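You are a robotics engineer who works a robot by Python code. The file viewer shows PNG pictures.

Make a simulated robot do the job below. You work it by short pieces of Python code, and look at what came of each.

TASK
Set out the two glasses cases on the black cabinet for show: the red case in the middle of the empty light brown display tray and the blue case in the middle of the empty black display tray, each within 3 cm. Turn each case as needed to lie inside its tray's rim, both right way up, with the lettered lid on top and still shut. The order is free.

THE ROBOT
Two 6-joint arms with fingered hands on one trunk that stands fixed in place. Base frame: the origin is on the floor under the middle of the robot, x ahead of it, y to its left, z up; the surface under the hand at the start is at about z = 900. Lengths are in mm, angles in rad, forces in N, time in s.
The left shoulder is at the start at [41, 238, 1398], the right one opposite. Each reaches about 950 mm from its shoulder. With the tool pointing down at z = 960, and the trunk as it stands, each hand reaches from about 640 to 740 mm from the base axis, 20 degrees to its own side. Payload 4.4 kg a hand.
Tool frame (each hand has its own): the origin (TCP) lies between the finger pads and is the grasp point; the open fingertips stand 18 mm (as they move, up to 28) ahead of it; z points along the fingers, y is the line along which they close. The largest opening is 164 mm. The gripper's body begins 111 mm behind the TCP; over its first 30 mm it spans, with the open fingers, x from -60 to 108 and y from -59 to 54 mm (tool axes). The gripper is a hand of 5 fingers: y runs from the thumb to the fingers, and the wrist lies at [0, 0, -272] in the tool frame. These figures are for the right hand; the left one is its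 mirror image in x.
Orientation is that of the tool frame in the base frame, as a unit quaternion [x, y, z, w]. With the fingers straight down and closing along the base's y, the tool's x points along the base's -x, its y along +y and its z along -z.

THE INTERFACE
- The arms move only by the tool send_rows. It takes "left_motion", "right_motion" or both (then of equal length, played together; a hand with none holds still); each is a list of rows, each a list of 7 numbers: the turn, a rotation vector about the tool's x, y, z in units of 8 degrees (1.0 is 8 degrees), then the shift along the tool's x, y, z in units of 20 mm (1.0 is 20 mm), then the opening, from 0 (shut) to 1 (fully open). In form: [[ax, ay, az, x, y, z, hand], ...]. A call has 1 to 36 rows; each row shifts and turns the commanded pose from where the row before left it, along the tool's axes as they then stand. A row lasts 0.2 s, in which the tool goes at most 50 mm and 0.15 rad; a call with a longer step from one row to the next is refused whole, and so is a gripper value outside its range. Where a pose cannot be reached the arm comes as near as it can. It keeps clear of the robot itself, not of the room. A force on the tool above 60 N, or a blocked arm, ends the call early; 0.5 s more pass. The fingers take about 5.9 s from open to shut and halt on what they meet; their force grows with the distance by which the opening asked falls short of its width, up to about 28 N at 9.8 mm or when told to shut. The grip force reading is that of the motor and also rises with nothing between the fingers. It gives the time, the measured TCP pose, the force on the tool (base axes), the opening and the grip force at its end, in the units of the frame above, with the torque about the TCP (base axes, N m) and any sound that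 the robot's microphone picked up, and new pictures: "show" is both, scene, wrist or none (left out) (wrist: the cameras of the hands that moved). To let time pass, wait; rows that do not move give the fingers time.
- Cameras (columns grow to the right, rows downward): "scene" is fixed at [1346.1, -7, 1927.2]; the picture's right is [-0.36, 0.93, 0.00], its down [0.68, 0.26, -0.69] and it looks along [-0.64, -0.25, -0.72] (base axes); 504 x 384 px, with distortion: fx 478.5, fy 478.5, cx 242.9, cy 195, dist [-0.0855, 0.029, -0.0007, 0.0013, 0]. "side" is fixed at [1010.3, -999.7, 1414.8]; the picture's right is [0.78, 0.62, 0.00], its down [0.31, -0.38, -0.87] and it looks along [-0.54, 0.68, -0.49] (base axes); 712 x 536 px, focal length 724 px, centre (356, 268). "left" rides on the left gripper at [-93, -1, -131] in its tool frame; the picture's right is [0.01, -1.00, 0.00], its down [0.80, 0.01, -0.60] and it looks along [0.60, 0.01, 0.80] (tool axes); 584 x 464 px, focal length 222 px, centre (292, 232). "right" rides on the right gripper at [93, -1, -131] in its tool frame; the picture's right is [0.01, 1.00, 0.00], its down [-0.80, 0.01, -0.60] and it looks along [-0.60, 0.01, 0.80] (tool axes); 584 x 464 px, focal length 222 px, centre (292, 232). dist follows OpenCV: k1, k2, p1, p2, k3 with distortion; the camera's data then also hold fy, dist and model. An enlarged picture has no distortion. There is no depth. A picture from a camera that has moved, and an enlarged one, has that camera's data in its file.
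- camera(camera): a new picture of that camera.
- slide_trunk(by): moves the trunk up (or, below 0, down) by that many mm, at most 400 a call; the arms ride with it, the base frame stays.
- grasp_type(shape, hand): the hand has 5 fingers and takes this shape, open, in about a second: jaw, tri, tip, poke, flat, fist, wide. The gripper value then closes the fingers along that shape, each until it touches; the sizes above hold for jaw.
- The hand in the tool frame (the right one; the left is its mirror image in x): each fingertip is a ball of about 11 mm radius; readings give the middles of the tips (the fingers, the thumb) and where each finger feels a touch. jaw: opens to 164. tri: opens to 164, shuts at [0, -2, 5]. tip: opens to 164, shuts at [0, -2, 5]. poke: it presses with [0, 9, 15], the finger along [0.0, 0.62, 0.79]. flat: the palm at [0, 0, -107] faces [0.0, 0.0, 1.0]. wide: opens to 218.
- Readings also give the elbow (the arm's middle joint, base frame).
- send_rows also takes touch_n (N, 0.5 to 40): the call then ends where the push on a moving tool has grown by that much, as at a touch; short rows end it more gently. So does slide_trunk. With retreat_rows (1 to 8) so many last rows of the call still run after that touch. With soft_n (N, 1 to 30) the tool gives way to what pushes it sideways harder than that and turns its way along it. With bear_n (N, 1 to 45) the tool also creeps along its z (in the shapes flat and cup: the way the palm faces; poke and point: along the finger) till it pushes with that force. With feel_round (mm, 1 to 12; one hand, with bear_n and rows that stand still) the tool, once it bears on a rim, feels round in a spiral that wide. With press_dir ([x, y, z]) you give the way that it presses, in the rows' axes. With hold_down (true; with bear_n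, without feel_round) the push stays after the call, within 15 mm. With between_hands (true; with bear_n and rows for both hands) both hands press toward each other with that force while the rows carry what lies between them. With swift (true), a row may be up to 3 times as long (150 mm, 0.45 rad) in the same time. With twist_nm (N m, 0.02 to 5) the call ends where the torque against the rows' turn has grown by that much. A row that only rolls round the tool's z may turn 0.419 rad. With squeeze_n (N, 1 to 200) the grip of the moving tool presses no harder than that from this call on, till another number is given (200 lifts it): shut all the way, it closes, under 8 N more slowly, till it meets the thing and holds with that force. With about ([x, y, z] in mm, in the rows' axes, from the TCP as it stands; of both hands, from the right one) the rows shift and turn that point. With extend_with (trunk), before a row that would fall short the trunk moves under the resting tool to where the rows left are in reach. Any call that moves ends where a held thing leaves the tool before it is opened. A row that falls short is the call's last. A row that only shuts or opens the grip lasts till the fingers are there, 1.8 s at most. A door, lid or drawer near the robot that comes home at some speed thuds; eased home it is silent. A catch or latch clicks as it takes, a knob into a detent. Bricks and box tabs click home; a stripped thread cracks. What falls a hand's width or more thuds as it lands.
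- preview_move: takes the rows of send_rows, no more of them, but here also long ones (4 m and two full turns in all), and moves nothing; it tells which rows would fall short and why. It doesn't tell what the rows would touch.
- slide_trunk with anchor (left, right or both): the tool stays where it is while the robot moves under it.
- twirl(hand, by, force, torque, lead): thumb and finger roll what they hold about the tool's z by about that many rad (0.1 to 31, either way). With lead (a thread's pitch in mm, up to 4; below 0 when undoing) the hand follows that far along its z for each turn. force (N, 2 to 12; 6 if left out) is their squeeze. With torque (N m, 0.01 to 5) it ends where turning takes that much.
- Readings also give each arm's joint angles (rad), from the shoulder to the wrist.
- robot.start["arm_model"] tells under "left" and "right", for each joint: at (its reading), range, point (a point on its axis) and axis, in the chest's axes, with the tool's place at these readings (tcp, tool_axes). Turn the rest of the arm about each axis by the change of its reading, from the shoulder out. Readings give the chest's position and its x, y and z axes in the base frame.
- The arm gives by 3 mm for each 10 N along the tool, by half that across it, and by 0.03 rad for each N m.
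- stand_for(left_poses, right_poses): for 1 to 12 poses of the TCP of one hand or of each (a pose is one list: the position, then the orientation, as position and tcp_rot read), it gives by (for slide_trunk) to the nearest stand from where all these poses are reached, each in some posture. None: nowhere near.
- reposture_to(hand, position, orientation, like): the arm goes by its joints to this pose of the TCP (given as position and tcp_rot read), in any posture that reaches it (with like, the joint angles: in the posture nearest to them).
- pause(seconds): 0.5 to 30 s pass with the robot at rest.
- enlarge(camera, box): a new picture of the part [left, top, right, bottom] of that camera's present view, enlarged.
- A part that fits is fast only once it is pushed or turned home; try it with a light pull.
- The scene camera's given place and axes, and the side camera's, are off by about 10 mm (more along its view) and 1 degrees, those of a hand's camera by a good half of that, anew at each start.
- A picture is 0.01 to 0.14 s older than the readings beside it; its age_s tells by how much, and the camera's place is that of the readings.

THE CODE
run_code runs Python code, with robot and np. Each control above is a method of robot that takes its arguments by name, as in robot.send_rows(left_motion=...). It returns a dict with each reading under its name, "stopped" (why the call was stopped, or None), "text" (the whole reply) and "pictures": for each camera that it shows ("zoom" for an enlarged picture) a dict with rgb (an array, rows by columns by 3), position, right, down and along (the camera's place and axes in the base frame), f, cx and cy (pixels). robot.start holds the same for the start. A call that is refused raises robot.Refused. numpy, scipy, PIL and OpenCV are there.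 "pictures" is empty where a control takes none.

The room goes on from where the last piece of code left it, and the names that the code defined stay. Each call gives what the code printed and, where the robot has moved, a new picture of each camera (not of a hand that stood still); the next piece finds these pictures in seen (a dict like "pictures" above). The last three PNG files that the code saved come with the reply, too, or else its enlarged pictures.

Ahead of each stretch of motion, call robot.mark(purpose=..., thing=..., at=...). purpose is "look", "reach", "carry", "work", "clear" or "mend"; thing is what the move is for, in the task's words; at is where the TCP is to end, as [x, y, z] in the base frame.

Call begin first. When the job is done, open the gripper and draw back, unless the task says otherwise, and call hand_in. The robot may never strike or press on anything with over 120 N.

Request:
begin()

```text
The code runs in /workdir/runs/start0.
t: 0.0
left_position: [634.5, -43.0, 1065.3]
left_tcp_rot: [-0.002, 1.0, 0.0, -0.001]
left_wrist_force: [0.4, -0.4, 0.1]
left_wrist_torque: [0.03, -0.01, 0.01]
left_width: 163.9
left_grasp_force: 0.0
left_shape: jaw
left_fingertips: [[-43.4, 93.3, 6.5], [-14.1, 92.7, 6.6], [14.1, 93.0, 6.0], [41.9, 92.6, 5.9], [-0.3, -96.7, 2.6]]
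left_joint angles: [1.192, -0.183, 0.0, 0.806, 0.103, -1.897, 2.056]
left_elbow: [341.8, 108.0, 1263.9]
right_position: [401.9, -555.6, 1173.4]
right_tcp_rot: [0.0, 1.0, 0.001, -0.002]
right_wrist_force: [-0.1, 0.2, 0.2]
right_wrist_torque: [-0.01, 0.0, 0.02]
right_width: 163.9
right_grasp_force: 0.1
right_shape: jaw
right_fingertips: [[43.3, 92.9, 7.3], [13.8, 92.8, 6.8], [-13.9, 94.0, 7.6], [-43.7, 93.3, 7.0], [0.3, -95.8, 4.0]]
right_joint angles: [0.183, 1.583, 0.0, 1.742, -1.527, 1.738, 1.798]
right_elbow: [72.4, -592.1, 1394.4]
trunk travel left (down, up): [-636.0, 105.0]
chest position: [9.3, -5.5, 1384.1]
chest axes: [[1.0, 0.0002, -0.0084], [-0.0002, 1.0, 0.0043], [0.0084, -0.0043, 1.0]]
at 0 s; pictures: scene, right, left, side
```

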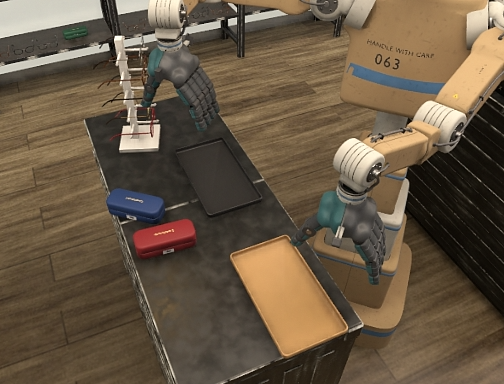

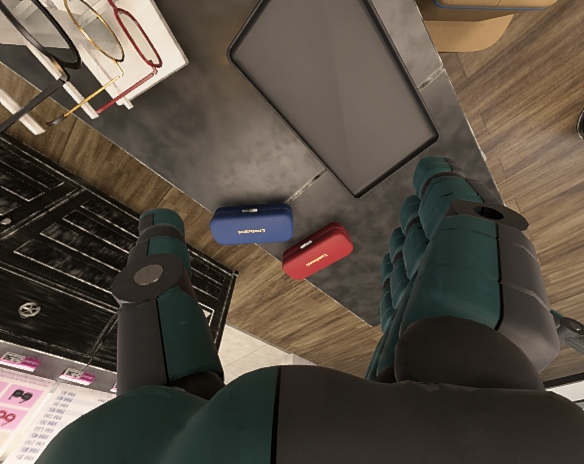

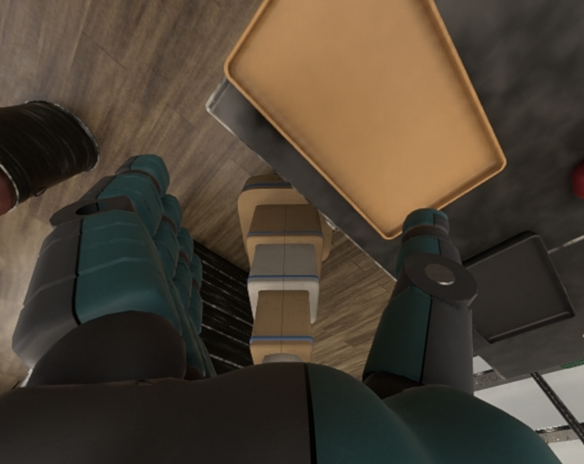

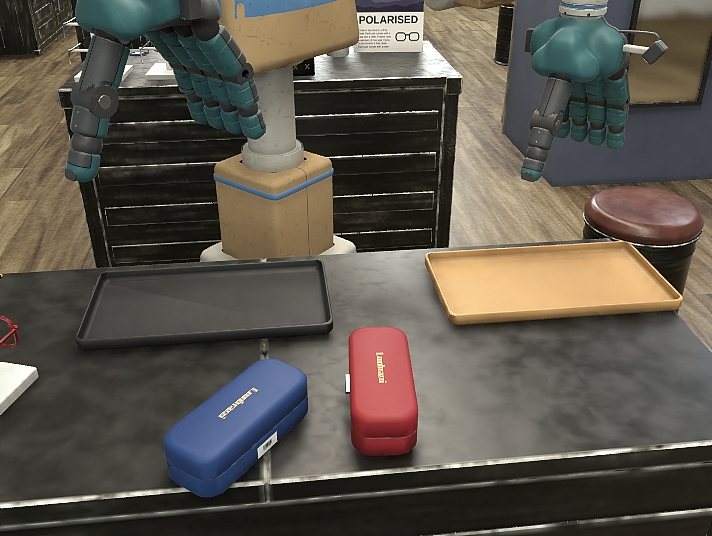

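```python
from PIL import Image
import cv2, json
s=robot.start
print(s.keys())
for k,v in s['pictures'].items():
    print(k,{a:(b if a!='rgb' else b.shape) for a,b in v.items()})
print(s['arm_model'])
P0=s['pictures']
for k in P0: Image.fromarray(P0[k]['rgb']).save(f'start_{k}.png')
Z={}
Z['side_cases']=robot.enlarge(camera='side',box=[140,300,440,526])['pictures']['zoom']
Z['scene_cases']=robot.enlarge(camera='scene',box=[90,170,220,270])['pictures']['zoom']
Z['right_cases']=robot.enlarge(camera='right',box=[195,170,375,310])['pictures']['zoom']
for k,v in Z.items():
    print(k,{a:(b if a!='rgb' else b.shape) for a,b in v.items()})
    Image.fromarray(v['rgb']).save(k+'.png')
```

```text
dict_keys(['stopped', 'text', 't', 'left_position', 'left_tcp_rot', 'left_wrist_force', 'left_wrist_torque', 'left_width', 'left_grasp_force', 'left_shape', 'left_fingertips', 'left_joint angles', 'left_elbow', 'right_position', 'right_tcp_rot', 'right_wrist_force', 'right_wrist_torque', 'right_width', 'right_grasp_force', 'right_shape', 'right_fingertips', 'right_joint angles', 'right_elbow', 'trunk travel left (down, up)', 'chest position', 'chest axes', 'pictures', 'arm_model'])
scene {'position': array([1346.1,   -7. , 1927.2]), 'right': array([-0.3583,  0.9336,  0.    ]), 'down': array([ 0.6762,  0.2595, -0.6896]), 'along': array([-0.6438, -0.247 , -0.7242]), 'f': 478.5, 'cx': 242.9, 'cy': 195.0, 'fy': 478.5, 'dist': array([-0.0855,  0.029 , -0.0007,  0.0013,  0.    ]), 'model': 'radial', 'age_s': 0.078, 'rgb': (384, 504, 3)}
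right {'position': array([ 308.3, -557.3, 1306.1]), 'right': array([-0.0126,  0.9999,  0.0017]), 'down': array([0.8033, 0.0091, 0.5955]), 'along': array([ 0.5955,  0.009 , -0.8033]), 'f': 222.4, 'cx': 292.0, 'cy': 232.0, 'age_s': 0.023, 'rgb': (464, 584, 3)}
left {'position': array([ 728.2,  -43.8, 1196.7]), 'right': array([-9.7e-03, -1.0e+00,  4.0e-04]), 'down': array([-0.7988,  0.0079,  0.6016]), 'along': array([-0.6015,  0.0055, -0.7988]), 'f': 222.4, 'cx': 292.0, 'cy': 232.0, 'age_s': 0.031, 'rgb': (464, 584, 3)}
side {'position': array([1010.3, -999.7, 1414.8]), 'right': array([0.7822, 0.6231, 0.    ]), 'down': array([ 0.3052, -0.3832, -0.8718]), 'along': array([-0.5432,  0.6819, -0.4899]), 'f': 723.6, 'cx': 356.0, 'cy': 268.0, 'age_s': 0.04, 'rgb': (536, 712, 3)}
{'left': {'at': [1.19206, -0.18309, 0.0, 0.80564, 0.1035, -1.89752, 2.05652], 'range': [[-1.15192, 2.96706], [-0.40143, 2.56563], [0.0, 0.0], [0.03491, 2.51327], [-2.86234, 2.86234], [-2.00713, 2.00713], [-3.00197, 3.00197]], 'point': [[11.5, 176.4, 0.4], [31.2, 244.5, 13.0], [118.8, 207.5, -34.0], [334.3, 112.8, -116.3], [432.1, 65.2, -110.2], [617.3, -31.8, -35.7], [618.0, -32.3, -90.7]], 'axis': [[0.0018, -0.9566, -0.2914], [0.3643, -0.2707, 0.8911], [0.0, 0.0, 0.0], [-0.431, -0.8972, -0.0964], [-0.8345, 0.437, -0.3356], [-0.4641, -0.8858, 0.0009], [-0.0133, 0.008, 0.9999]], 'slides': [False, False, False, False, False, False, False], 'tcp': [620.9, -34.0, -307.7], 'tool_axes': [[-0.9999, -0.0032, -0.0132], [-0.0031, 1.0, -0.008], [0.0133, -0.008, -0.9999]]}, 'right': {'at': [0.18396, 1.58266, 0.0, 1.74131, -1.52681, 1.73782, 1.79786], 'range': [[-1.15192, 2.96706], [-0.40143, 2.56563], [0.0, 0.0], [0.03491, 2.51327], [-2.86234, 2.86234], [-2.00713, 2.00713], [-3.00197, 3.00197]], 'point': [[11.5, -164.4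, 1.9], [15.4, -236.3, 2.5], [20.9, -342.2, 4.8], [64.0, -587.6, 15.6], [170.9, -594.3, 35.4], [383.7, -544.7, 74.1], [384.3, -545.0, 19.1]], 'axis': [[-0.0019, -0.954, 0.2997], [-0.982, -0.0548, -0.1806], [0.0, 0.0, 0.0], [-0.1815, 0.0114, 0.9833], [0.959, 0.2235, 0.1744], [-0.2256, 0.9742, -0.0083], [0.0099, -0.0062, -0.9999]], 'slides': [False, False, False, False, False, False, False], 'tcp': [386.4, -546.4, -197.9], 'tool_axes': [[-1.0, -0.0005, -0.0099], [-0.0004, 1.0, -0.0062], [0.0099, -0.0062, -0.9999]]}}
side_cases {'position': array([1010.3, -999.7, 1414.8]), 'right': array([0.7822, 0.6231, 0.    ]), 'down': array([ 0.3052, -0.3832, -0.8718]), 'along': array([-0.5432,  0.6819, -0.4899]), 'f': 1716.3, 'cx': 512.5, 'cy': -75.9, 'age_s': 0.04, 'rgb': (536, 712, 3)}
scene_cases {'position': array([1346.1,   -7. , 1927.2]), 'right': array([-0.3583,  0.9336,  0.    ]), 'down': array([ 0.6762,  0.2595, -0.6896]), 'along': array([-0.6438, -0.247 , -0.7242]), 'f': 1811.2, 'cx': 588.4, 'cy': 95.2, 'age_s': 0.078, 'rgb': (383, 504, 3)}
right_cases {'position': array([ 308.3, -557.3, 1306.1]), 'right': array([-0.0126,  0.9999,  0.0017]), 'down': array([0.8033, 0.0091, 0.5955]), 'along': array([ 0.5955,  0.009 , -0.8033]), 'f': 721.7, 'cx': 314.7, 'cy': 206.0, 'age_s': 0.023, 'rgb': (464, 584, 3)}
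at 0 s; pictures: side_cases.png, scene_cases.png, right_cases.png
```

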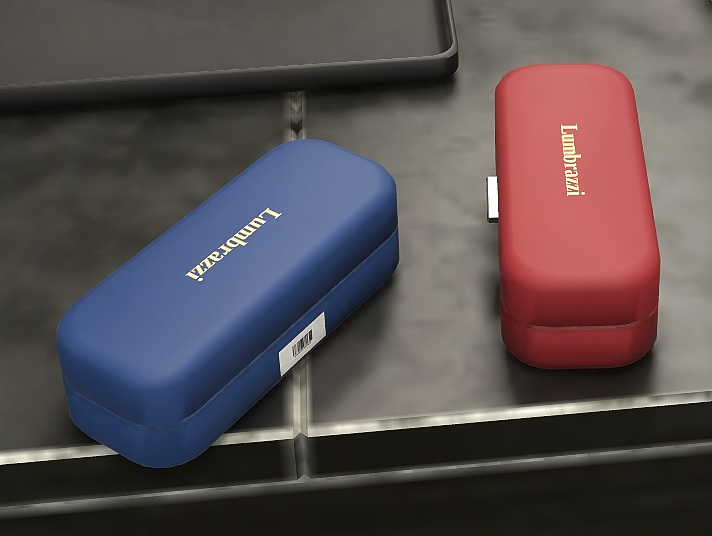

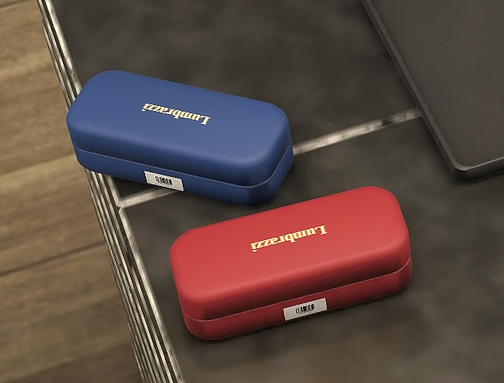

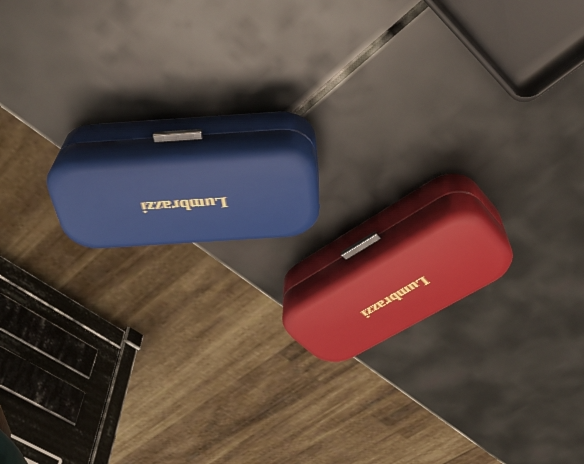

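```python
def zoom(name,cam,box):
    Z[name]=robot.enlarge(camera=cam,box=box)['pictures']['zoom']
    Image.fromarray(Z[name]['rgb']).save(name+'.png')
zoom('side_black','side',[60,200,350,418])
zoom('side_brown','side',[410,180,700,398])
zoom('scene_black','scene',[155,125,285,225])
```

```text
at 0 s; pictures: side_black.png, side_brown.png, scene_black.png
```

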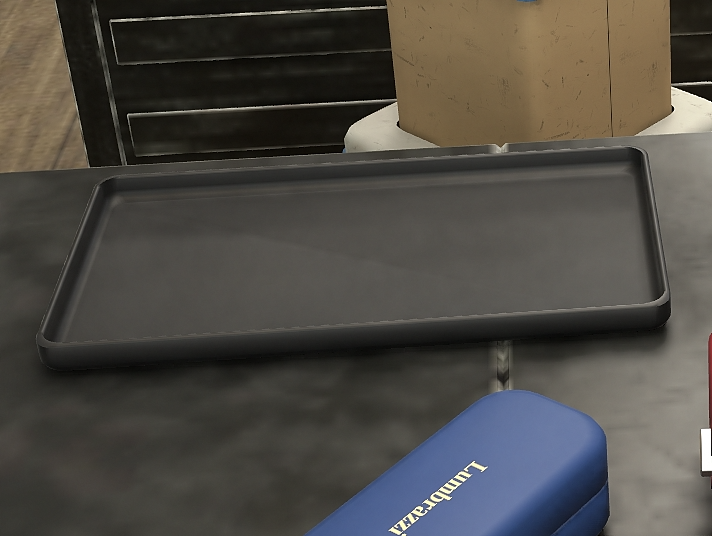

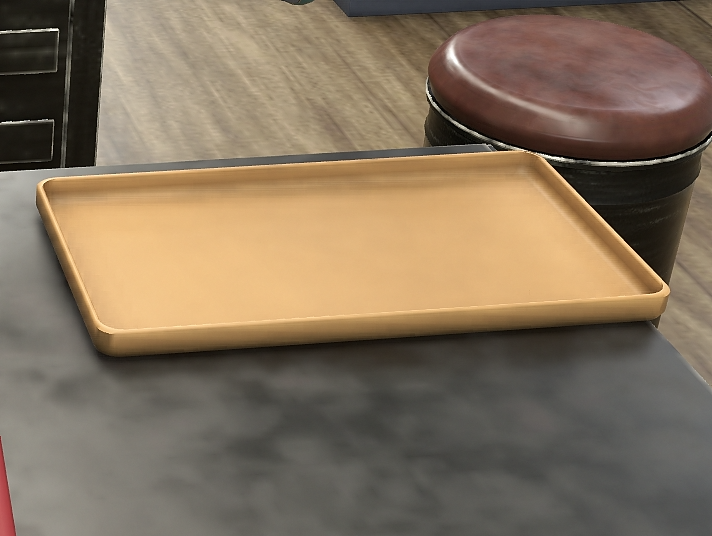

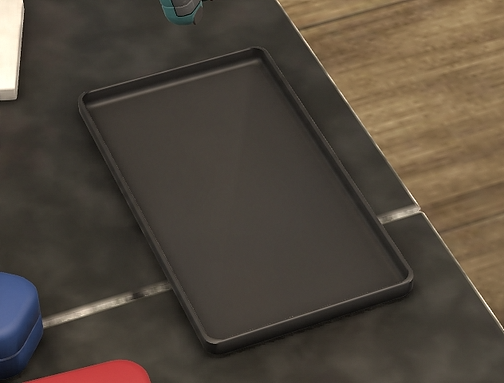

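```python
zoom('scene_brown','scene',[200,225,384,365])
zoom('right_black','right',[200,0,464,210])
zoom('left_brown','left',[200,0,520,254])
```

```text
at 0 s; pictures: scene_brown.png, right_black.png, left_brown.png
```

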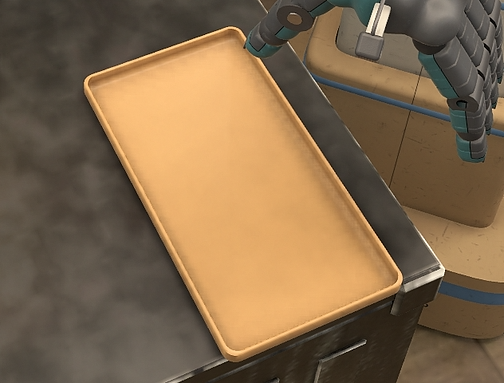

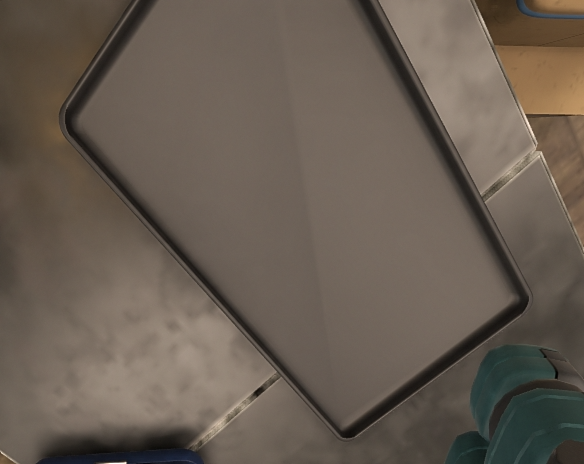

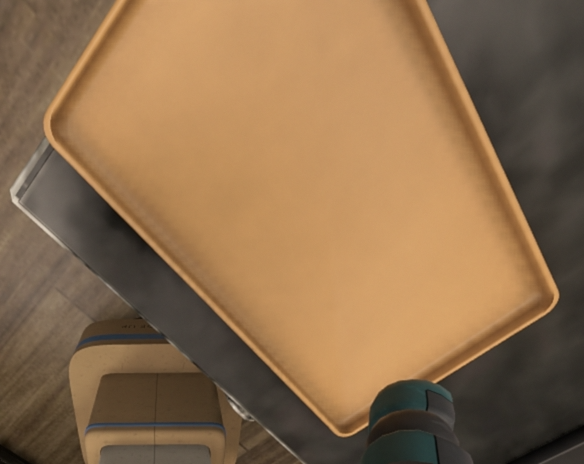

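```python
from scipy.spatial.transform import Rotation as R
from scipy.optimize import least_squares
def Rm(c): return np.array([c['right'],c['down'],c['along']],float)
def ray(c,uv):
    d=np.array([(uv[0]-c['cx'])/c['f'],(uv[1]-c['cy'])/c['f'],1.])@Rm(c)
    return np.array(c['position'],float),d/np.linalg.norm(d)
def proj(c,p):
    q=(np.array(p,float)-c['position'])@Rm(c).T
    return np.stack([c['cx']+c['f']*q[...,0]/q[...,2],c['cy']+c['f']*q[...,1]/q[...,2]],-1)
def tri(obs):
    A=np.zeros((3,3));b=np.zeros(3)
    for c,uv in obs:
        o,d=ray(c,uv);M=np.eye(3)-np.outer(d,d);A+=M;b+=M@o
    p=np.linalg.solve(A,b)
    return p,[round(float(np.linalg.norm(np.cross(p-ray(c,uv)[0],ray(c,uv)[1]))),1) for c,uv in obs]
def onz(c,uv,z):
    o,d=ray(c,uv);return o+d*(z-o[2])/d[2]
F={
'kA':[('side_black',(40,341)),('scene_black',(80,97)),('right_black',(60,120))],
'kB':[('side_black',(668,304)),('scene_black',(210,344)),('right_black',(346,438))],
'kC':[('side_black',(644,148)),('scene_black',(413,279)),('right_black',(532,303))],
'kD':[('side_black',(100,179)),('scene_black',(262,48))],
'nA':[('side_brown',(104,333)),('scene_brown',(85,80)),('left_brown',(559,299))],
'nB':[('side_brown',(668,292)),('scene_brown',(229,358))],
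'nC':[('side_brown',(533,152)),('scene_brown',(402,285)),('left_brown',(44,126))],
'nD':[('side_brown',(39,182)),('scene_brown',(238,27)),('left_brown',(342,437))],
'bL':[('side_cases',(273,211)),('scene_cases',(208,120)),('right_cases',(227,202))],
'bi':[('side_cases',(193,278)),('scene_cases',(143,107)),('right_cases',(142,207))],
'rL':[('side_cases',(568,126)),('scene_cases',(326,230)),('right_cases',(427,281))],
'ri':[('side_cases',(576,194)),('scene_cases',(252,246)),('right_cases',(363,313))],
'bbar':[('side_cases',(303,343)),('scene_cases',(164,181))],
'seamN':[('side_black',(501,147)),('scene_black',(421,210)),('right_black',(538,151))],
'seamF':[('side_cases',(301,437)),('scene_cases',(120,207))],
}
for k,o in F.items():
    p,e=tri([(Z[n],uv) for n,uv in o]);print(k,p.round(1),e)
cams=['side','scene','right','left']
def adj(c,x):
    c=dict(c);r=R.from_rotvec(x[3:]).as_matrix()
    c['position']=np.array(c['position'])+x[:3]
    for a in('right','down','along'):c[a]=r@np.array(c[a])
    return c
keys=list(F)
x0=np.concatenate([np.zeros(24)]+[tri([(Z[n],uv) for n,uv in F[k]])[0] for k in keys])
def res(x):
    r=[]
    for i,c in enumerate(cams):
        sp,sr=(7,0.011) if i<2 else (3.5,0.006)
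        r+=list(x[6*i:6*i+3]/sp)+list(x[6*i+3:6*i+6]/sr)
    for j,k in enumerate(keys):
        for n,uv in F[k]:
            i=cams.index(n.split('_')[0])
            r+=list((proj(adj(Z[n],x[6*i:6*i+6]),x[24+3*j:27+3*j])-uv)/1.5)
    return np.array(r)
sol=least_squares(res,x0);X=sol.x
print(sol.cost, X[:24].reshape(4,6).round(3))
PT={k:X[24+3*j:27+3*j] for j,k in enumerate(keys)}
for k in PT:print(k,PT[k].round(1))
```

```text
kA [ 299.2 -646.6  897.7] [13.0, 16.3, 5.6]
kB [ 523.3 -423.3  899.2] [13.0, 13.6, 1.7]
kC [ 403.6 -302.6  899.2] [12.5, 14.6, 4.2]
kD [ 184.5 -527.   897.4] [14.6, 14.6]
nA [ 630.6 -316.4  905.7] [8.1, 19.6, 11.8]
nB [854.1 -89.3 900.5] [16.5, 16.5]
nC [730.5  31.7 895.6] [14.5, 18.8, 5.8]
nD [ 508.2 -194.4  904. ] [6.9, 21.0, 14.2]
bL [ 577.  -607.1  938.7] [12.6, 12.7, 1.6]
bi [ 582.4 -659.7  939. ] [12.3, 13.2, 2.8]
rL [ 640.2 -476.   938.9] [13.8, 13.2, 2.7]
ri [ 672.7 -516.9  939.5] [12.9, 12.7, 1.5]
bbar [ 613.1 -628.6  899. ] [13.2, 13.2]
seamN [ 308.7 -328.2  879. ] [12.5, 15.0, 5.5]
seamF [ 636.8 -655.8  882.3] [12.6, 12.6]
19.542418606506384 [[ 3.024e+00 -2.275e+00  6.354e+00 -1.000e-03  7.000e-03 -6.000e-03]
 [-8.805e+00 -3.390e-01  2.690e-01 -2.000e-03  1.800e-02  4.000e-03]
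 [-1.070e-01 -1.540e-01  4.220e-01  4.000e-03  1.000e-03  2.000e-03]
 [ 1.552e+00  8.080e-01 -2.078e+00  1.000e-03 -3.000e-03 -3.000e-03]]
kA [ 295.5 -643.7  919.7]
kB [ 515.6 -424.3  915.9]
kC [ 398.4 -306.   917.5]
kD [ 176.1 -526.5  918. ]
nA [ 625.7 -314.2  915.8]
nB [845.6 -93.4 915.2]
nC [727.9  26.2 915. ]
nD [ 504.9 -193.2  915.2]
bL [ 566.9 -605.6  952.4]
bi [ 572.1 -657.2  952.5]
rL [ 630.  -476.4  951.7]
ri [ 662.6 -516.3  951.8]
bbar [ 603.1 -628.4  913.7]
seamN [ 305.5 -332.   899.6]
seamF [ 626.9 -655.8  896.6]
at 0 s; pictures: none, as the robot has not moved
```

```python
ADJ={c:X[6*i:6*i+6] for i,c in enumerate(cams)}
def A(n): return adj(Z[n],ADJ[n.split('_')[0]])
def mask(rgb,col):
    r,g,b=[rgb[...,i].astype(float) for i in range(3)]
    m=((r>1.7*g)&(r>1.6*b)&(r>30)) if col=='r' else ((b>1.25*r)&(b>1.15*g)&(b>22))
    m=cv2.morphologyEx(m.astype(np.uint8),cv2.MORPH_CLOSE,np.ones((5,5)))
    m=cv2.morphologyEx(m,cv2.MORPH_OPEN,np.ones((3,3)))
    cs,_=cv2.findContours(m,cv2.RETR_EXTERNAL,cv2.CHAIN_APPROX_NONE)
    return cv2.convexHull(max(cs,key=cv2.contourArea))[:,0,:].astype(float)
def boxpts(cx,cy,th,L,W,z0,z1,rc,re):
    pts=[]
    for zc,sg in((z0+re,-1),(z1-re,1)):
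        for ph in np.linspace(0,np.pi/2,5):
            ins=re*(1-np.cos(ph));z=zc+sg*re*np.sin(ph)
            for qi,(sx,sy) in enumerate([(1,1),(-1,1),(-1,-1),(1,-1)]):
                for a in np.linspace(0,np.pi/2,7)+qi*np.pi/2:
                    pts.append([sx*(L/2-rc)+(rc-ins)*np.cos(a),sy*(W/2-rc)+(rc-ins)*np.sin(a),z])
    return np.array(pts)@R.from_euler('z',th).as_matrix().T+[cx,cy,0]
ang=np.linspace(0,2*np.pi,48,endpoint=False);DIR=np.stack([np.cos(ang),np.sin(ang)],1)
FIT={}
ims={n:Z[n]['rgb'].copy() for n in('side_cases','scene_cases','right_cases')}
for col,p0 in(('b',[569.5,-631.4,np.radians(-84)]),('r',[646.3,-496.4,np.radians(-51)])):
    H={n:mask(Z[n]['rgb'],col) for n in ims}
    def rs(p):
        pts=boxpts(*p)
        return np.concatenate([(proj(A(n),pts)@DIR.T).max(0)-(H[n]@DIR.T).max(0) for n in H])
    so=least_squares(rs,p0+[155,65,899,952,20,10],loss='soft_l1')
    FIT[col]=so.x;print(col,so.x.round(2),np.degrees(so.x[2]),np.std(so.fun))
    for n in ims:
        cv2.polylines(ims[n],[cv2.convexHull(proj(A(n),boxpts(*so.x)).astype(np.int32))],True,(0,255,0),1)
for n in ims:Image.fromarray(ims[n]).save('fit_'+n+'.png')
KC=np.mean([PT[k] for k in('kA','kB','kC','kD')],0);NC=np.mean([PT[k] for k in('nA','nB','nC','nD')],0)
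for t in 'kn':
    d=PT[t+'B']-PT[t+'A']+PT[t+'C']-PT[t+'D'];w=PT[t+'C']-PT[t+'B']+PT[t+'D']-PT[t+'A']
    print(np.degrees(np.arctan2(d[1],d[0])),np.linalg.norm(d)/2,np.linalg.norm(w)/2)
print(KC,NC)
```

```text
b [ 569.34 -631.73   -1.48  164.43   67.99  900.66  952.92   21.49    8.15] -84.89434972212447 0.6635442444392187
r [ 6.4629e+02 -4.9676e+02 -8.8000e-01  1.6467e+02  6.7190e+01  9.0125e+02
  9.5069e+02  2.0860e+01  5.6800e+00] -50.222442754708126 0.5403041377199431
44.841897073636474 311.92878582321754 166.9349731012343
44.835257124650816 312.19484529169256 169.38725368335236
[ 346.40005193 -475.10642498  917.76356362] [ 676.0133983  -143.66097796  915.27825354]
at 0 s; pictures: fit_side_cases.png, fit_scene_cases.png, fit_right_cases.png
```

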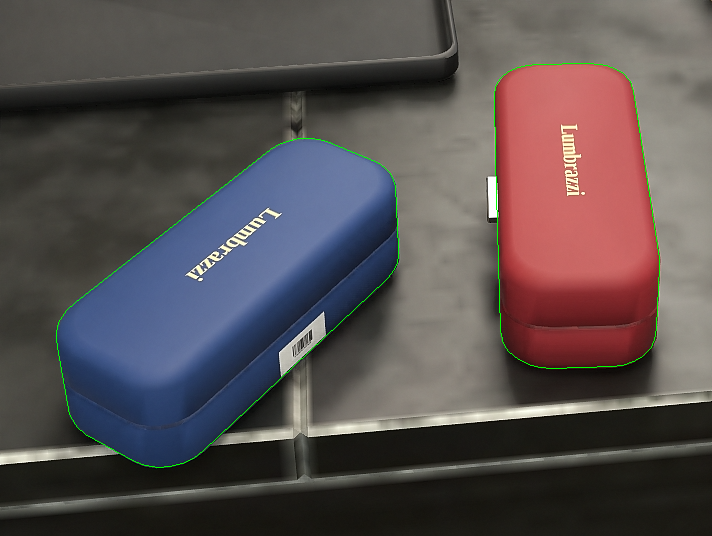

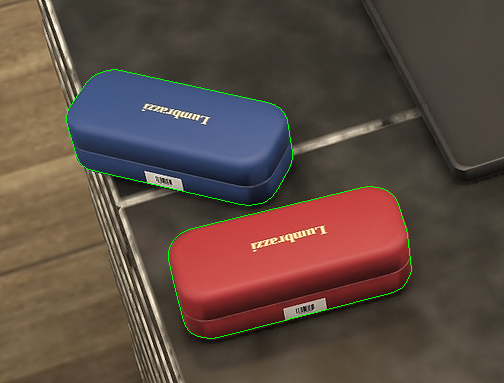

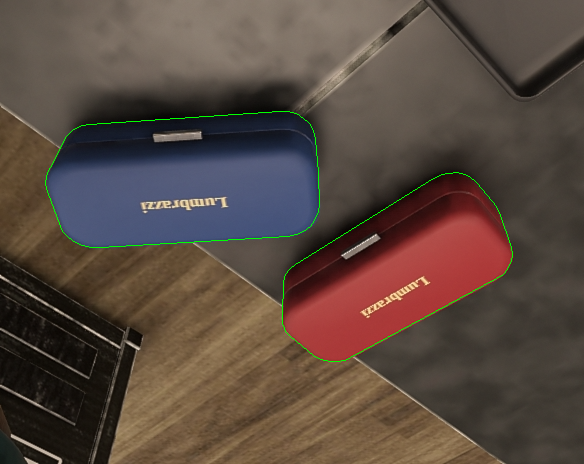

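```python
def ori(yaw): # tool down, tool y heading = yaw deg
    return R.from_euler('z',yaw-90,degrees=True)*R.from_quat([0,1,0,0])
def pose(p,yaw): return list(map(float,p))+list(map(float,ori(yaw).as_quat()))
poses=[pose([569.3,-631.7,932],185.1),pose([569.3,-631.7,1010],185.1),pose([346.4,-475.1,1000],134.8),pose([346.4,-475.1,935],134.8),
 pose([646.3,-496.8,932],219.8),pose([646.3,-496.8,1010],219.8),pose([676,-143.7,1020],134.8),pose([676,-143.7,935],134.8)]
print(robot.stand_for(right_poses=poses)['text'])
for p in poses: print(robot.stand_for(right_poses=[p])['text'])
print('lip red',tri([(A('side_cases'),(489,198)),(A('right_cases'),(361,246))]))
def onside(c,uv,f,sg):
    n=np.array([-np.sin(f[2]),np.cos(f[2]),0])*sg;p0=np.array([f[0],f[1],0])+n*f[4]/2
    o,d=ray(c,uv);return o+d*((p0-o)@n)/(d@n)
print('seam',onside(A('side_cases'),(300,326),FIT['b'],1),onside(A('right_cases'),(230,130),FIT['b'],-1))
zoom('scene_stand','scene',[50,20,234,160])
zoom('right_stand','right',[0,0,220,175])
zoom('side_hand','side',[480,0,712,200])
```

```text
by: None
by: None
by: None
by: 0.0
by: 0.0
by: None
by: None
by: None
by: None
lip red (array([ 618.17340665, -520.30433171,  931.49509935]), [1.0, 1.0])
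seam [ 603.27767817 -629.51591837  924.13063002] [ 532.68287884 -603.40221379  926.22482608]
at 0 s; pictures: scene, side, scene_stand.png, right_stand.png, side_hand.png
```

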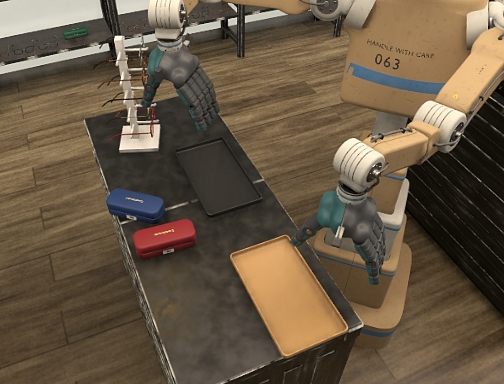

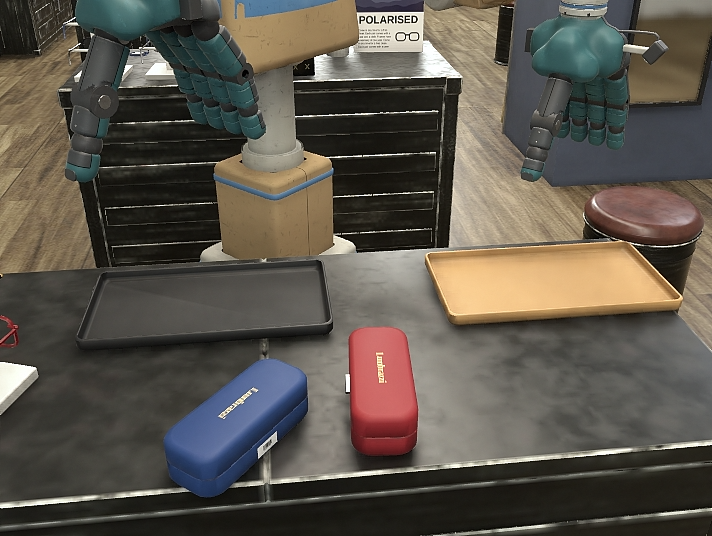

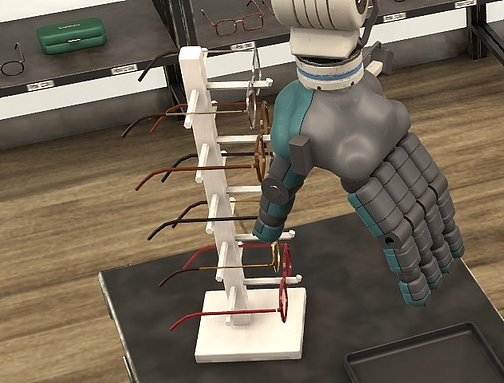

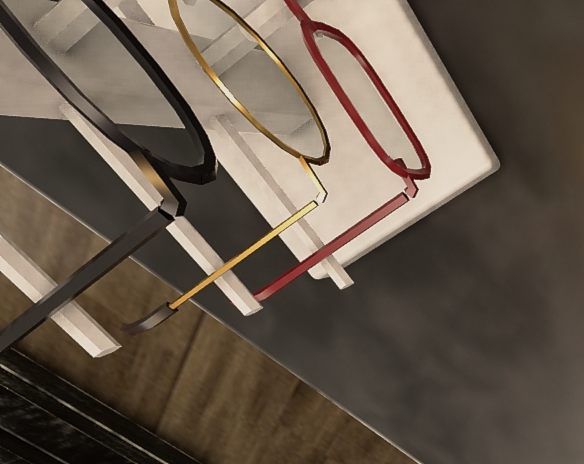

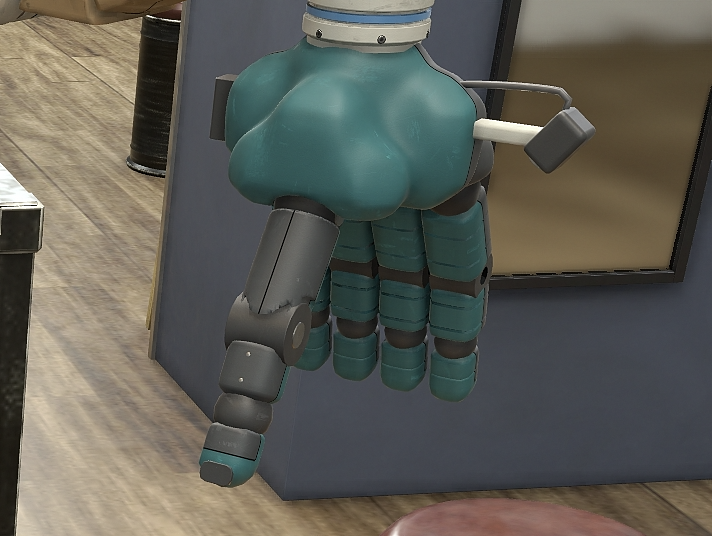

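```python
AM=s['arm_model']
def fk(side,q,cp=None,ca=None):
    m=AM[side];cp=np.array(s['chest position'] if cp is None else cp);ca=np.array(s['chest axes'] if ca is None else ca)
    Rr=np.eye(3);t=np.zeros(3);pts=[]
    for i in range(7):
        p=np.array(m['point'][i]);a=np.array(m['axis'][i]);pts.append(Rr@p+t)
        if np.linalg.norm(a)<.5:continue
        Ri=R.from_rotvec(a/np.linalg.norm(a)*(q[i]-m['at'][i])).as_matrix()
        t=t+Rr@(p-Ri@p);Rr=Rr@Ri
    tcp=Rr@np.array(m['tcp'])+t;T=Rr@np.array(m['tool_axes']).T
    return ca.T@tcp+cp,ca.T@T,np.array(pts)@ca+cp
for sd in('left','right'):
    p,T,pts=fk(sd,s[sd+'_joint angles']);print(p.round(1),s[sd+'_position'],pts.round(0),s[sd+'_elbow'])
idx=[0,1,3,4,5,6]
def ik(side,p,rot,q0,dz=0):
    rg=np.array(AM[side]['range'])[idx];cp=np.array(s['chest position'])+[0,0,dz]
    def f(x):
        q=np.zeros(7);q[idx]=x;pp,T,_=fk(side,q,cp)
        return np.concatenate([pp-p,300*R.from_matrix(T@rot.as_matrix().T).as_rotvec()])
    so=least_squares(f,np.clip(np.array(q0)[idx],rg[:,0]+1e-3,rg[:,1]-1e-3),bounds=(rg[:,0],rg[:,1]))
    q=np.zeros(7);q[idx]=so.x
    return q,np.linalg.norm(so.fun),fk(side,q,cp)[2]
q0=s['right_joint angles']
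for name,p,yaw in(('blue',[569.3,-631.7,932],185.1),('red',[646.3,-496.8,932],219.8),('brown',[676,-143.7,935],134.8),('black',[346.4,-475.1,935],134.8)):
    for dz in(0,-100,-200):
        q,e,pts=ik('right',np.array(p),ori(yaw),q0,dz);print(name,dz,q.round(2),round(e,1),pts[3].round(0))
print('stand base',onz(A('right_stand'),(499,167),912),onz(A('right_stand'),(320,280),912),[onz(A('scene_stand'),u,912).round() for u in((196,357),(301,354),(305,290),(206,291))])
print('red specs',tri([(A('right_stand'),(412,192)),(A('scene_stand'),(278,310))]),tri([(A('right_stand'),(322,198)),(A('scene_stand'),(271,266))]))
```

```text
[ 627.9  -38.  1071.1] [634.5, -43.0, 1065.3] [[  21.  171. 1385.]
 [  41.  239. 1398.]
 [ 128.  202. 1350.]
 [ 343.  108. 1265.]
 [ 440.   60. 1271.]
 [ 626.  -37. 1343.]
 [ 627.  -37. 1288.]] [341.8, 108.0, 1263.9]
[ 393.8 -551.  1180.4] [401.9, -555.6, 1173.4] [[  21. -170. 1385.]
 [  25. -242. 1385.]
 [  30. -348. 1387.]
 [  73. -593. 1397.]
 [ 181. -600. 1415.]
 [ 394. -550. 1452.]
 [ 394. -550. 1397.]] [72.4, -592.1, 1394.4]
blue 0 [ 0.97  0.78  0.    0.18 -2.59  1.36 -0.68] 3.1 [ 313. -442. 1296.]
blue -100 [ 0.86  0.88  0.    0.62 -2.51  1.7  -0.53] 0.0 [ 282. -474. 1188.]
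blue -200 [ 0.96  0.95  0.    0.7  -2.5   1.88 -0.51] 0.0 [ 287. -484. 1128.]
red 0 [ 1.08  0.58  0.    0.18 -2.71  1.36 -1.06] 2.8 [ 354. -372. 1297.]
red -100 [ 0.99  0.65  0.    0.63 -2.66  1.72 -0.95] 0.0 [ 333. -402. 1181.]
red -200 [ 1.09  0.71  0.    0.71 -2.65  1.91 -0.92] 0.0 [ 341. -410. 1121.]
brown 0 [ 1.31  0.09  0.    0.03 -2.86  1.32  0.92] 11.9 [ 384. -185. 1322.]
brown -100 [ 1.1   0.13  0.    0.77 -2.86  1.83  1.02] 15.1 [ 365. -220. 1155.]
brown -200 [ 1.22  0.15  0.    0.84 -2.86  2.01  1.05] 4.0 [ 380. -216. 1096.]
black 0 [-0.09  0.99  0.    1.93 -2.15  1.68  1.06] 0.0 [  25. -537. 1188.]
black -100 [-0.07  1.33  0.    2.04 -1.82  1.62  1.22] 0.0 [  38. -586. 1199.]
black -200 [-0.18  1.93  0.    2.05 -1.33  1.25  1.21] 1.4 [  51. -575. 1304.]
stand base [ 305.32960632 -701.44364196  912.        ] [ 359.56727791 -819.44430664  912.        ] [array([ 358., -819.,  912.]), array([ 306., -702.,  912.]), array([ 188., -759.,  912.]), array([ 238., -878.,  912.])]
red specs (array([ 315.42757491, -717.21848012,  982.75314576]), [0.6, 0.6]) (array([ 316.05109055, -716.95772659, 1047.92918524]), [0.2, 0.2])
at 0 s; pictures: none, as the robot has not moved
```

```python
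import time
SH=np.array([25,-242.])
def lean(head,deg): # fingers point outward toward heading
    h=np.radians(head);return R.from_rotvec(np.array([np.sin(h),-np.cos(h),0])*np.radians(deg))
def P(p,r): return list(map(float,p))+list(map(float,r.as_quat()))
t0=time.time()
for name,p,yaw in(('blue',[569.3,-631.7,932],185.1),('red',[646.3,-496.8,932],219.8),('brown',[676,-143.7,935],134.8)):
    hd=np.degrees(np.arctan2(p[1]-SH[1],p[0]-SH[0]))
    for dg in(2,4,6,8,12):
        r=lean(hd,dg)*ori(yaw)
        print(name,round(hd),dg,r.apply([0,0,1]).round(2),robot.stand_for(right_poses=[P(p,r)])['text'],round(time.time()-t0))
def rows_between(p0,r0,p1,r1,g):
    return list(np.degrees((r0.inv()*r1).as_rotvec())/8)+list(r0.inv().apply(np.array(p1)-p0)/20)+[g]
pr=np.array(s['right_position']);rr=R.from_quat(s['right_tcp_rot'])
print(robot.preview_move(right_motion=[rows_between(pr,rr,[569.3,-631.7,1010],ori(185.1),.7),[0,0,0,0,0,3.9,.7]])['text'])
```

```text
blue -36 2 [ 0.03 -0.02 -1.  ] by: None 0
blue -36 4 [ 0.06 -0.04 -1.  ] by: -200.0 0
blue -36 6 [ 0.08 -0.06 -0.99] by: -200.0 1
blue -36 8 [ 0.11 -0.08 -0.99] by: -200.0 1
blue -36 12 [ 0.17 -0.12 -0.98] by: -200.0 1
red -22 2 [ 0.03 -0.01 -1.  ] by: None 1
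red -22 4 [ 0.06 -0.03 -1.  ] by: -200.0 1
red -22 6 [ 0.1  -0.04 -0.99] by: -200.0 1
red -22 8 [ 0.13 -0.05 -0.99] by: -200.0 2
red -22 12 [ 0.19 -0.08 -0.98] by: -200.0 2
brown 9 2 [ 0.03  0.01 -1.  ] by: None 2
brown 9 4 [ 0.07  0.01 -1.  ] by: -100.0 2
brown 9 6 [ 0.1   0.02 -0.99] by: -100.0 3
brown 9 8 [ 0.14  0.02 -0.99] by: -100.0 3
brown 9 12 [ 0.21  0.03 -0.98] by: -100.0 3
every row is in reach
right fingertips at the last pose, as now bent (base frame): [[477.0, -682.0, 928.0], [474.0, -653.0, 928.0], [472.0, -626.0, 928.0], [469.0, -597.0, 928.0], [661.0, -623.0, 931.0]]
at 0 s; pictures: scene, side
```

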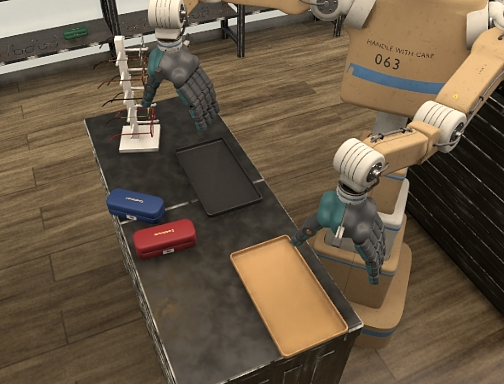

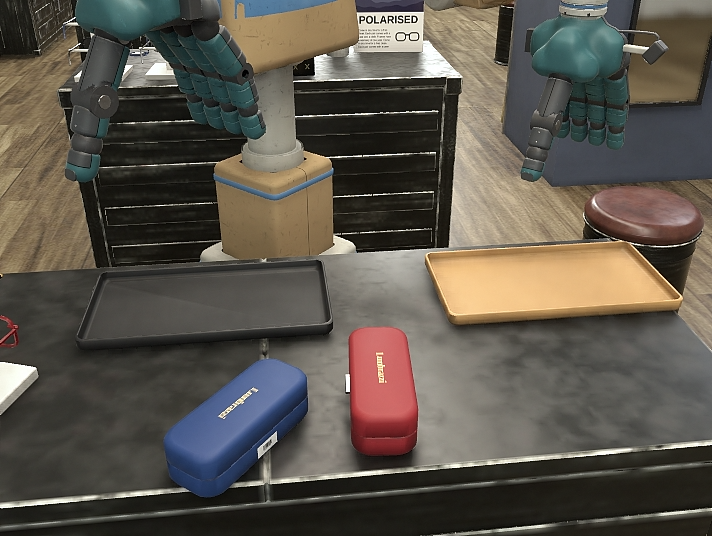

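```python
pl=np.array(s['left_position']);rl=R.from_quat(s['left_tcp_rot'])
def chain(p,r,wps):
    out=[]
    for p1,r1,g in wps:
        out.append([float(v) for v in rows_between(np.array(p,float),r,p1,r1,g)]);p,r=p1,r1
    return out
def oriL(yaw,l): return ori(yaw)*R.from_euler('y',l,degrees=True) # +l: fingers lean toward tool +x
B=np.array([569.3,-631.7,0]);Rd=np.array([646.3,-496.8,0]);K=np.array([346.4,-475.1,0]);N=np.array([676,-143.7,0])
def at(p,z):return np.array([p[0],p[1],z],float)
LP=[520,230,1100]
for lb,lr,yend in((0,0,134.8),(0,0,314.8),(3,3,314.8),(5,5,314.8)):
    w=[(at(B,1010),oriL(185.1,lb),.7),(at(B,932),oriL(185.1,lb),.7),(at(B,990),oriL(185.1,lb),.4),(at(K,990),oriL(134.8,lb),.4),(at(K,935),oriL(134.8,lb),.4),(at(K,1020),oriL(134.8,lb),.6),
    (at(Rd,1010),oriL(219.8,lr),.7),(at(Rd,932),oriL(219.8,lr),.7),(at(Rd,990),oriL(219.8,lr),.4),(at(N,990),oriL(yend,lr),.4),(at(N,935),oriL(yend,lr),.4),(at(N,1030),oriL(yend,lr),.6)]
    rw=chain(pr,rr,w);lw=chain(pl,rl,[(LP,rl,1)]*len(w))
    print(lb,lr,yend,robot.preview_move(right_motion=rw,left_motion=lw)['text'])
    for dz in(0,-40,-100):
        print(dz,[(ik('right',w[i][0],w[i][1],[1,.6,0,.6,-2.5,1.6,-1],dz)[0][3:].round(2).tolist(),round(ik('right',w[i][0],w[i][1],[1,.6,0,.6,-2.5,1.6,-1],dz)[1],1)) for i in(1,4,7,10)])
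```

```text
0 0 134.8 left hand would fall short: row 1, 2, 3, 4, 5, 6, 7, 8, 9, 10, 11, 12 (row 1: joint 5 at its end (1 is at the shoulder); short by 255.0 mm and 0.0 rad; no clear posture reaches the last pose from here; it does with the tool turned by [-0.524, 0.0, 0.0] rad about the base axes; with extend_with the robot looks for a place from which the rows are in reach)
right hand would fall short: row 10, 11, 12 (row 10: joint 4 at its end (1 is at the shoulder); short by 61.0 mm and 0.244 rad; another posture of the arm reaches the last pose; with extend_with the robot looks for a place from which the rows are in reach)
left fingertips at the last pose, as now bent (base frame): [[560.0, 325.0, 1095.0], [531.0, 325.0, 1095.0], [503.0, 325.0, 1095.0], [474.0, 324.0, 1095.0], [517.0, 135.0, 1099.0]]
right fingertips at the last pose, as now bent (base frame): [[576.0, -108.0, 1026.0], [596.0, -87.0, 1026.0], [616.0, -67.0, 1026.0], [637.0, -47.0, 1026.0], [740.0, -211.0, 1029.0]]
0 [([0.18, -2.59, 1.36, -0.68], np.float64(3.1)), ([1.93, -2.15, 1.68, 1.06], np.float64(0.0)), ([0.18, -2.71, 1.36, -1.06], np.float64(2.8)), ([0.03, -2.86, 1.32, 0.92], np.float64(11.9))]
-40 [([0.44, -2.55, 1.54, -0.59], np.float64(0.0)), ([1.98, -2.03, 1.68, 1.13], np.float64(0.0)), ([0.45, -2.69, 1.56, -0.99], np.float64(0.0)), ([0.56, -2.86, 1.65, 0.97], np.float64(20.3))]
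-100 [([0.62, -2.51, 1.7, -0.53], np.float64(0.0)), ([2.04, -1.82, 1.62, 1.22], np.float64(0.0)), ([0.63, -2.66, 1.72, -0.95], np.float64(0.0)), ([0.77, -2.86, 1.83, 1.02], np.float64(15.1))]
0 0 314.8 left hand would fall short: row 1, 2, 3, 4, 5, 6, 7, 8, 9, 10, 11, 12 (row 1: joint 5 at its end (1 is at the shoulder); short by 255.0 mm and 0.0 rad; no clear posture reaches the last pose from here; it does with the tool turned by [-0.524, 0.0, 0.0] rad about the base axes; with extend_with the robot looks for a place from which the rows are in reach)
right hand would fall short: row 10, 11, 12 (row 10: joint 4 at its end (1 is at the shoulder); short by 61.0 mm and 0.279 rad; another posture of the arm reaches the last pose; with extend_with the robot looks for a place from which the rows are in reach)
left fingertips at the last pose, as now bent (base frame): [[560.0, 325.0, 1095.0], [531.0, 325.0, 1095.0], [503.0, 325.0, 1095.0], [474.0, 324.0, 1095.0], [517.0, 135.0, 1099.0]]
right fingertips at the last pose, as now bent (base frame): [[768.0, -179.0, 1026.0], [747.0, -199.0, 1026.0], [728.0, -219.0, 1026.0], [707.0, -239.0, 1026.0], [604.0, -75.0, 1029.0]]
0 [([0.18, -2.59, 1.36, -0.68], np.float64(3.1)), ([1.93, -2.15, 1.68, 1.06], np.float64(0.0)), ([0.18, -2.71, 1.36, -1.06], np.float64(2.8)), ([0.03, -2.86, 1.32, -2.22], np.float64(11.9))]
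-40 [([0.44, -2.55, 1.54, -0.59], np.float64(0.0)), ([1.98, -2.03, 1.68, 1.13], np.float64(0.0)), ([0.45, -2.69, 1.56, -0.99], np.float64(0.0)), ([0.56, -2.86, 1.65, -2.17], np.float64(20.3))]
-100 [([0.62, -2.51, 1.7, -0.53], np.float64(0.0)), ([2.04, -1.82, 1.62, 1.22], np.float64(0.0)), ([0.63, -2.66, 1.72, -0.95], np.float64(0.0)), ([0.77, -2.86, 1.83, -2.13], np.float64(15.1))]
3 3 314.8 left hand would fall short: row 1, 2, 3, 4, 5, 6, 7, 8, 9, 10, 11, 12 (row 1: joint 5 at its end (1 is at the shoulder); short by 255.0 mm and 0.0 rad; no clear posture reaches the last pose from here; it does with the tool turned by [-0.524, 0.0, 0.0] rad about the base axes; with extend_with the robot looks for a place from which the rows are in reach)
right hand would fall short: row 10, 11, 12 (row 10: joint 4 at its end (1 is at the shoulder); short by 31.0 mm and 0.14 rad; another posture of the arm reaches the last pose; with extend_with the robot looks for a place from which the rows are in reach)
left fingertips at the last pose, as now bent (base frame): [[560.0, 325.0, 1095.0], [531.0, 325.0, 1095.0], [503.0, 325.0, 1095.0], [474.0, 324.0, 1095.0], [517.0, 135.0, 1099.0]]
right fingertips at the last pose, as now bent (base frame): [[768.0, -178.0, 1028.0], [748.0, -199.0, 1027.0], [728.0, -219.0, 1025.0], [707.0, -239.0, 1024.0], [604.0, -75.0, 1029.0]]
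0 [([0.41, -2.6, 1.44, -0.58], np.float64(0.0)), ([1.92, -2.22, 1.77, 1.05], np.float64(0.0)), ([0.48, -2.71, 1.47, -0.97], np.float64(0.0)), ([0.59, -2.86, 1.55, -2.18], np.float64(16.5))]
-40 [([0.59, -2.56, 1.57, -0.52], np.float64(0.0)), ([1.97, -2.09, 1.78, 1.13], np.float64(0.0)), ([0.64, -2.69, 1.6, -0.93], np.float64(0.0)), ([0.75, -2.86, 1.69, -2.15], np.float64(14.5))]
-100 [([0.72, -2.53, 1.71, -0.48], np.float64(0.0)), ([2.03, -1.89, 1.76, 1.23], np.float64(0.0)), ([0.76, -2.67, 1.74, -0.9], np.float64(0.0)), ([0.89, -2.86, 1.84, -2.12], np.float64(8.3))]
5 5 314.8 left hand would fall short: row 1, 2, 3, 4, 5, 6, 7, 8, 9, 10, 11, 12 (row 1: joint 5 at its end (1 is at the shoulder); short by 255.0 mm and 0.0 rad; no clear posture reaches the last pose from here; it does with the tool turned by [-0.524, 0.0, 0.0] rad about the base axes; with extend_with the robot looks for a place from which the rows are in reach)
right hand would fall short: row 10, 11, 12 (row 10: joint 4 at its end (1 is at the shoulder); short by 11.0 mm and 0.052 rad; another posture of the arm reaches the last pose; with extend_with the robot looks for a place from which the rows are in reach)
left fingertips at the last pose, as now bent (base frame): [[560.0, 325.0, 1095.0], [531.0, 325.0, 1095.0], [503.0, 325.0, 1095.0], [474.0, 324.0, 1095.0], [517.0, 135.0, 1099.0]]
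right fingertips at the last pose, as now bent (base frame): [[768.0, -179.0, 1030.0], [748.0, -199.0, 1027.0], [728.0, -219.0, 1025.0], [708.0, -239.0, 1022.0], [604.0, -75.0, 1029.0]]
0 [([0.52, -2.61, 1.46, -0.53], np.float64(0.0)), ([1.91, -2.27, 1.83, 1.04], np.float64(0.0)), ([0.61, -2.73, 1.49, -0.93], np.float64(0.0)), ([0.71, -2.86, 1.58, -2.17], np.float64(12.9))]
-40 [([0.66, -2.58, 1.58, -0.49], np.float64(0.0)), ([1.97, -2.14, 1.85, 1.12], np.float64(0.0)), ([0.73, -2.71, 1.61, -0.9], np.float64(0.0)), ([0.84, -2.86, 1.7, -2.15], np.float64(10.3))]
-100 [([0.78, -2.55, 1.72, -0.46], np.float64(0.0)), ([2.03, -1.94, 1.84, 1.22], np.float64(0.0)), ([0.84, -2.68, 1.75, -0.87], np.float64(0.0)), ([0.96, -2.86, 1.84, -2.11], np.float64(3.8))]
at 0 s; pictures: scene, side
```

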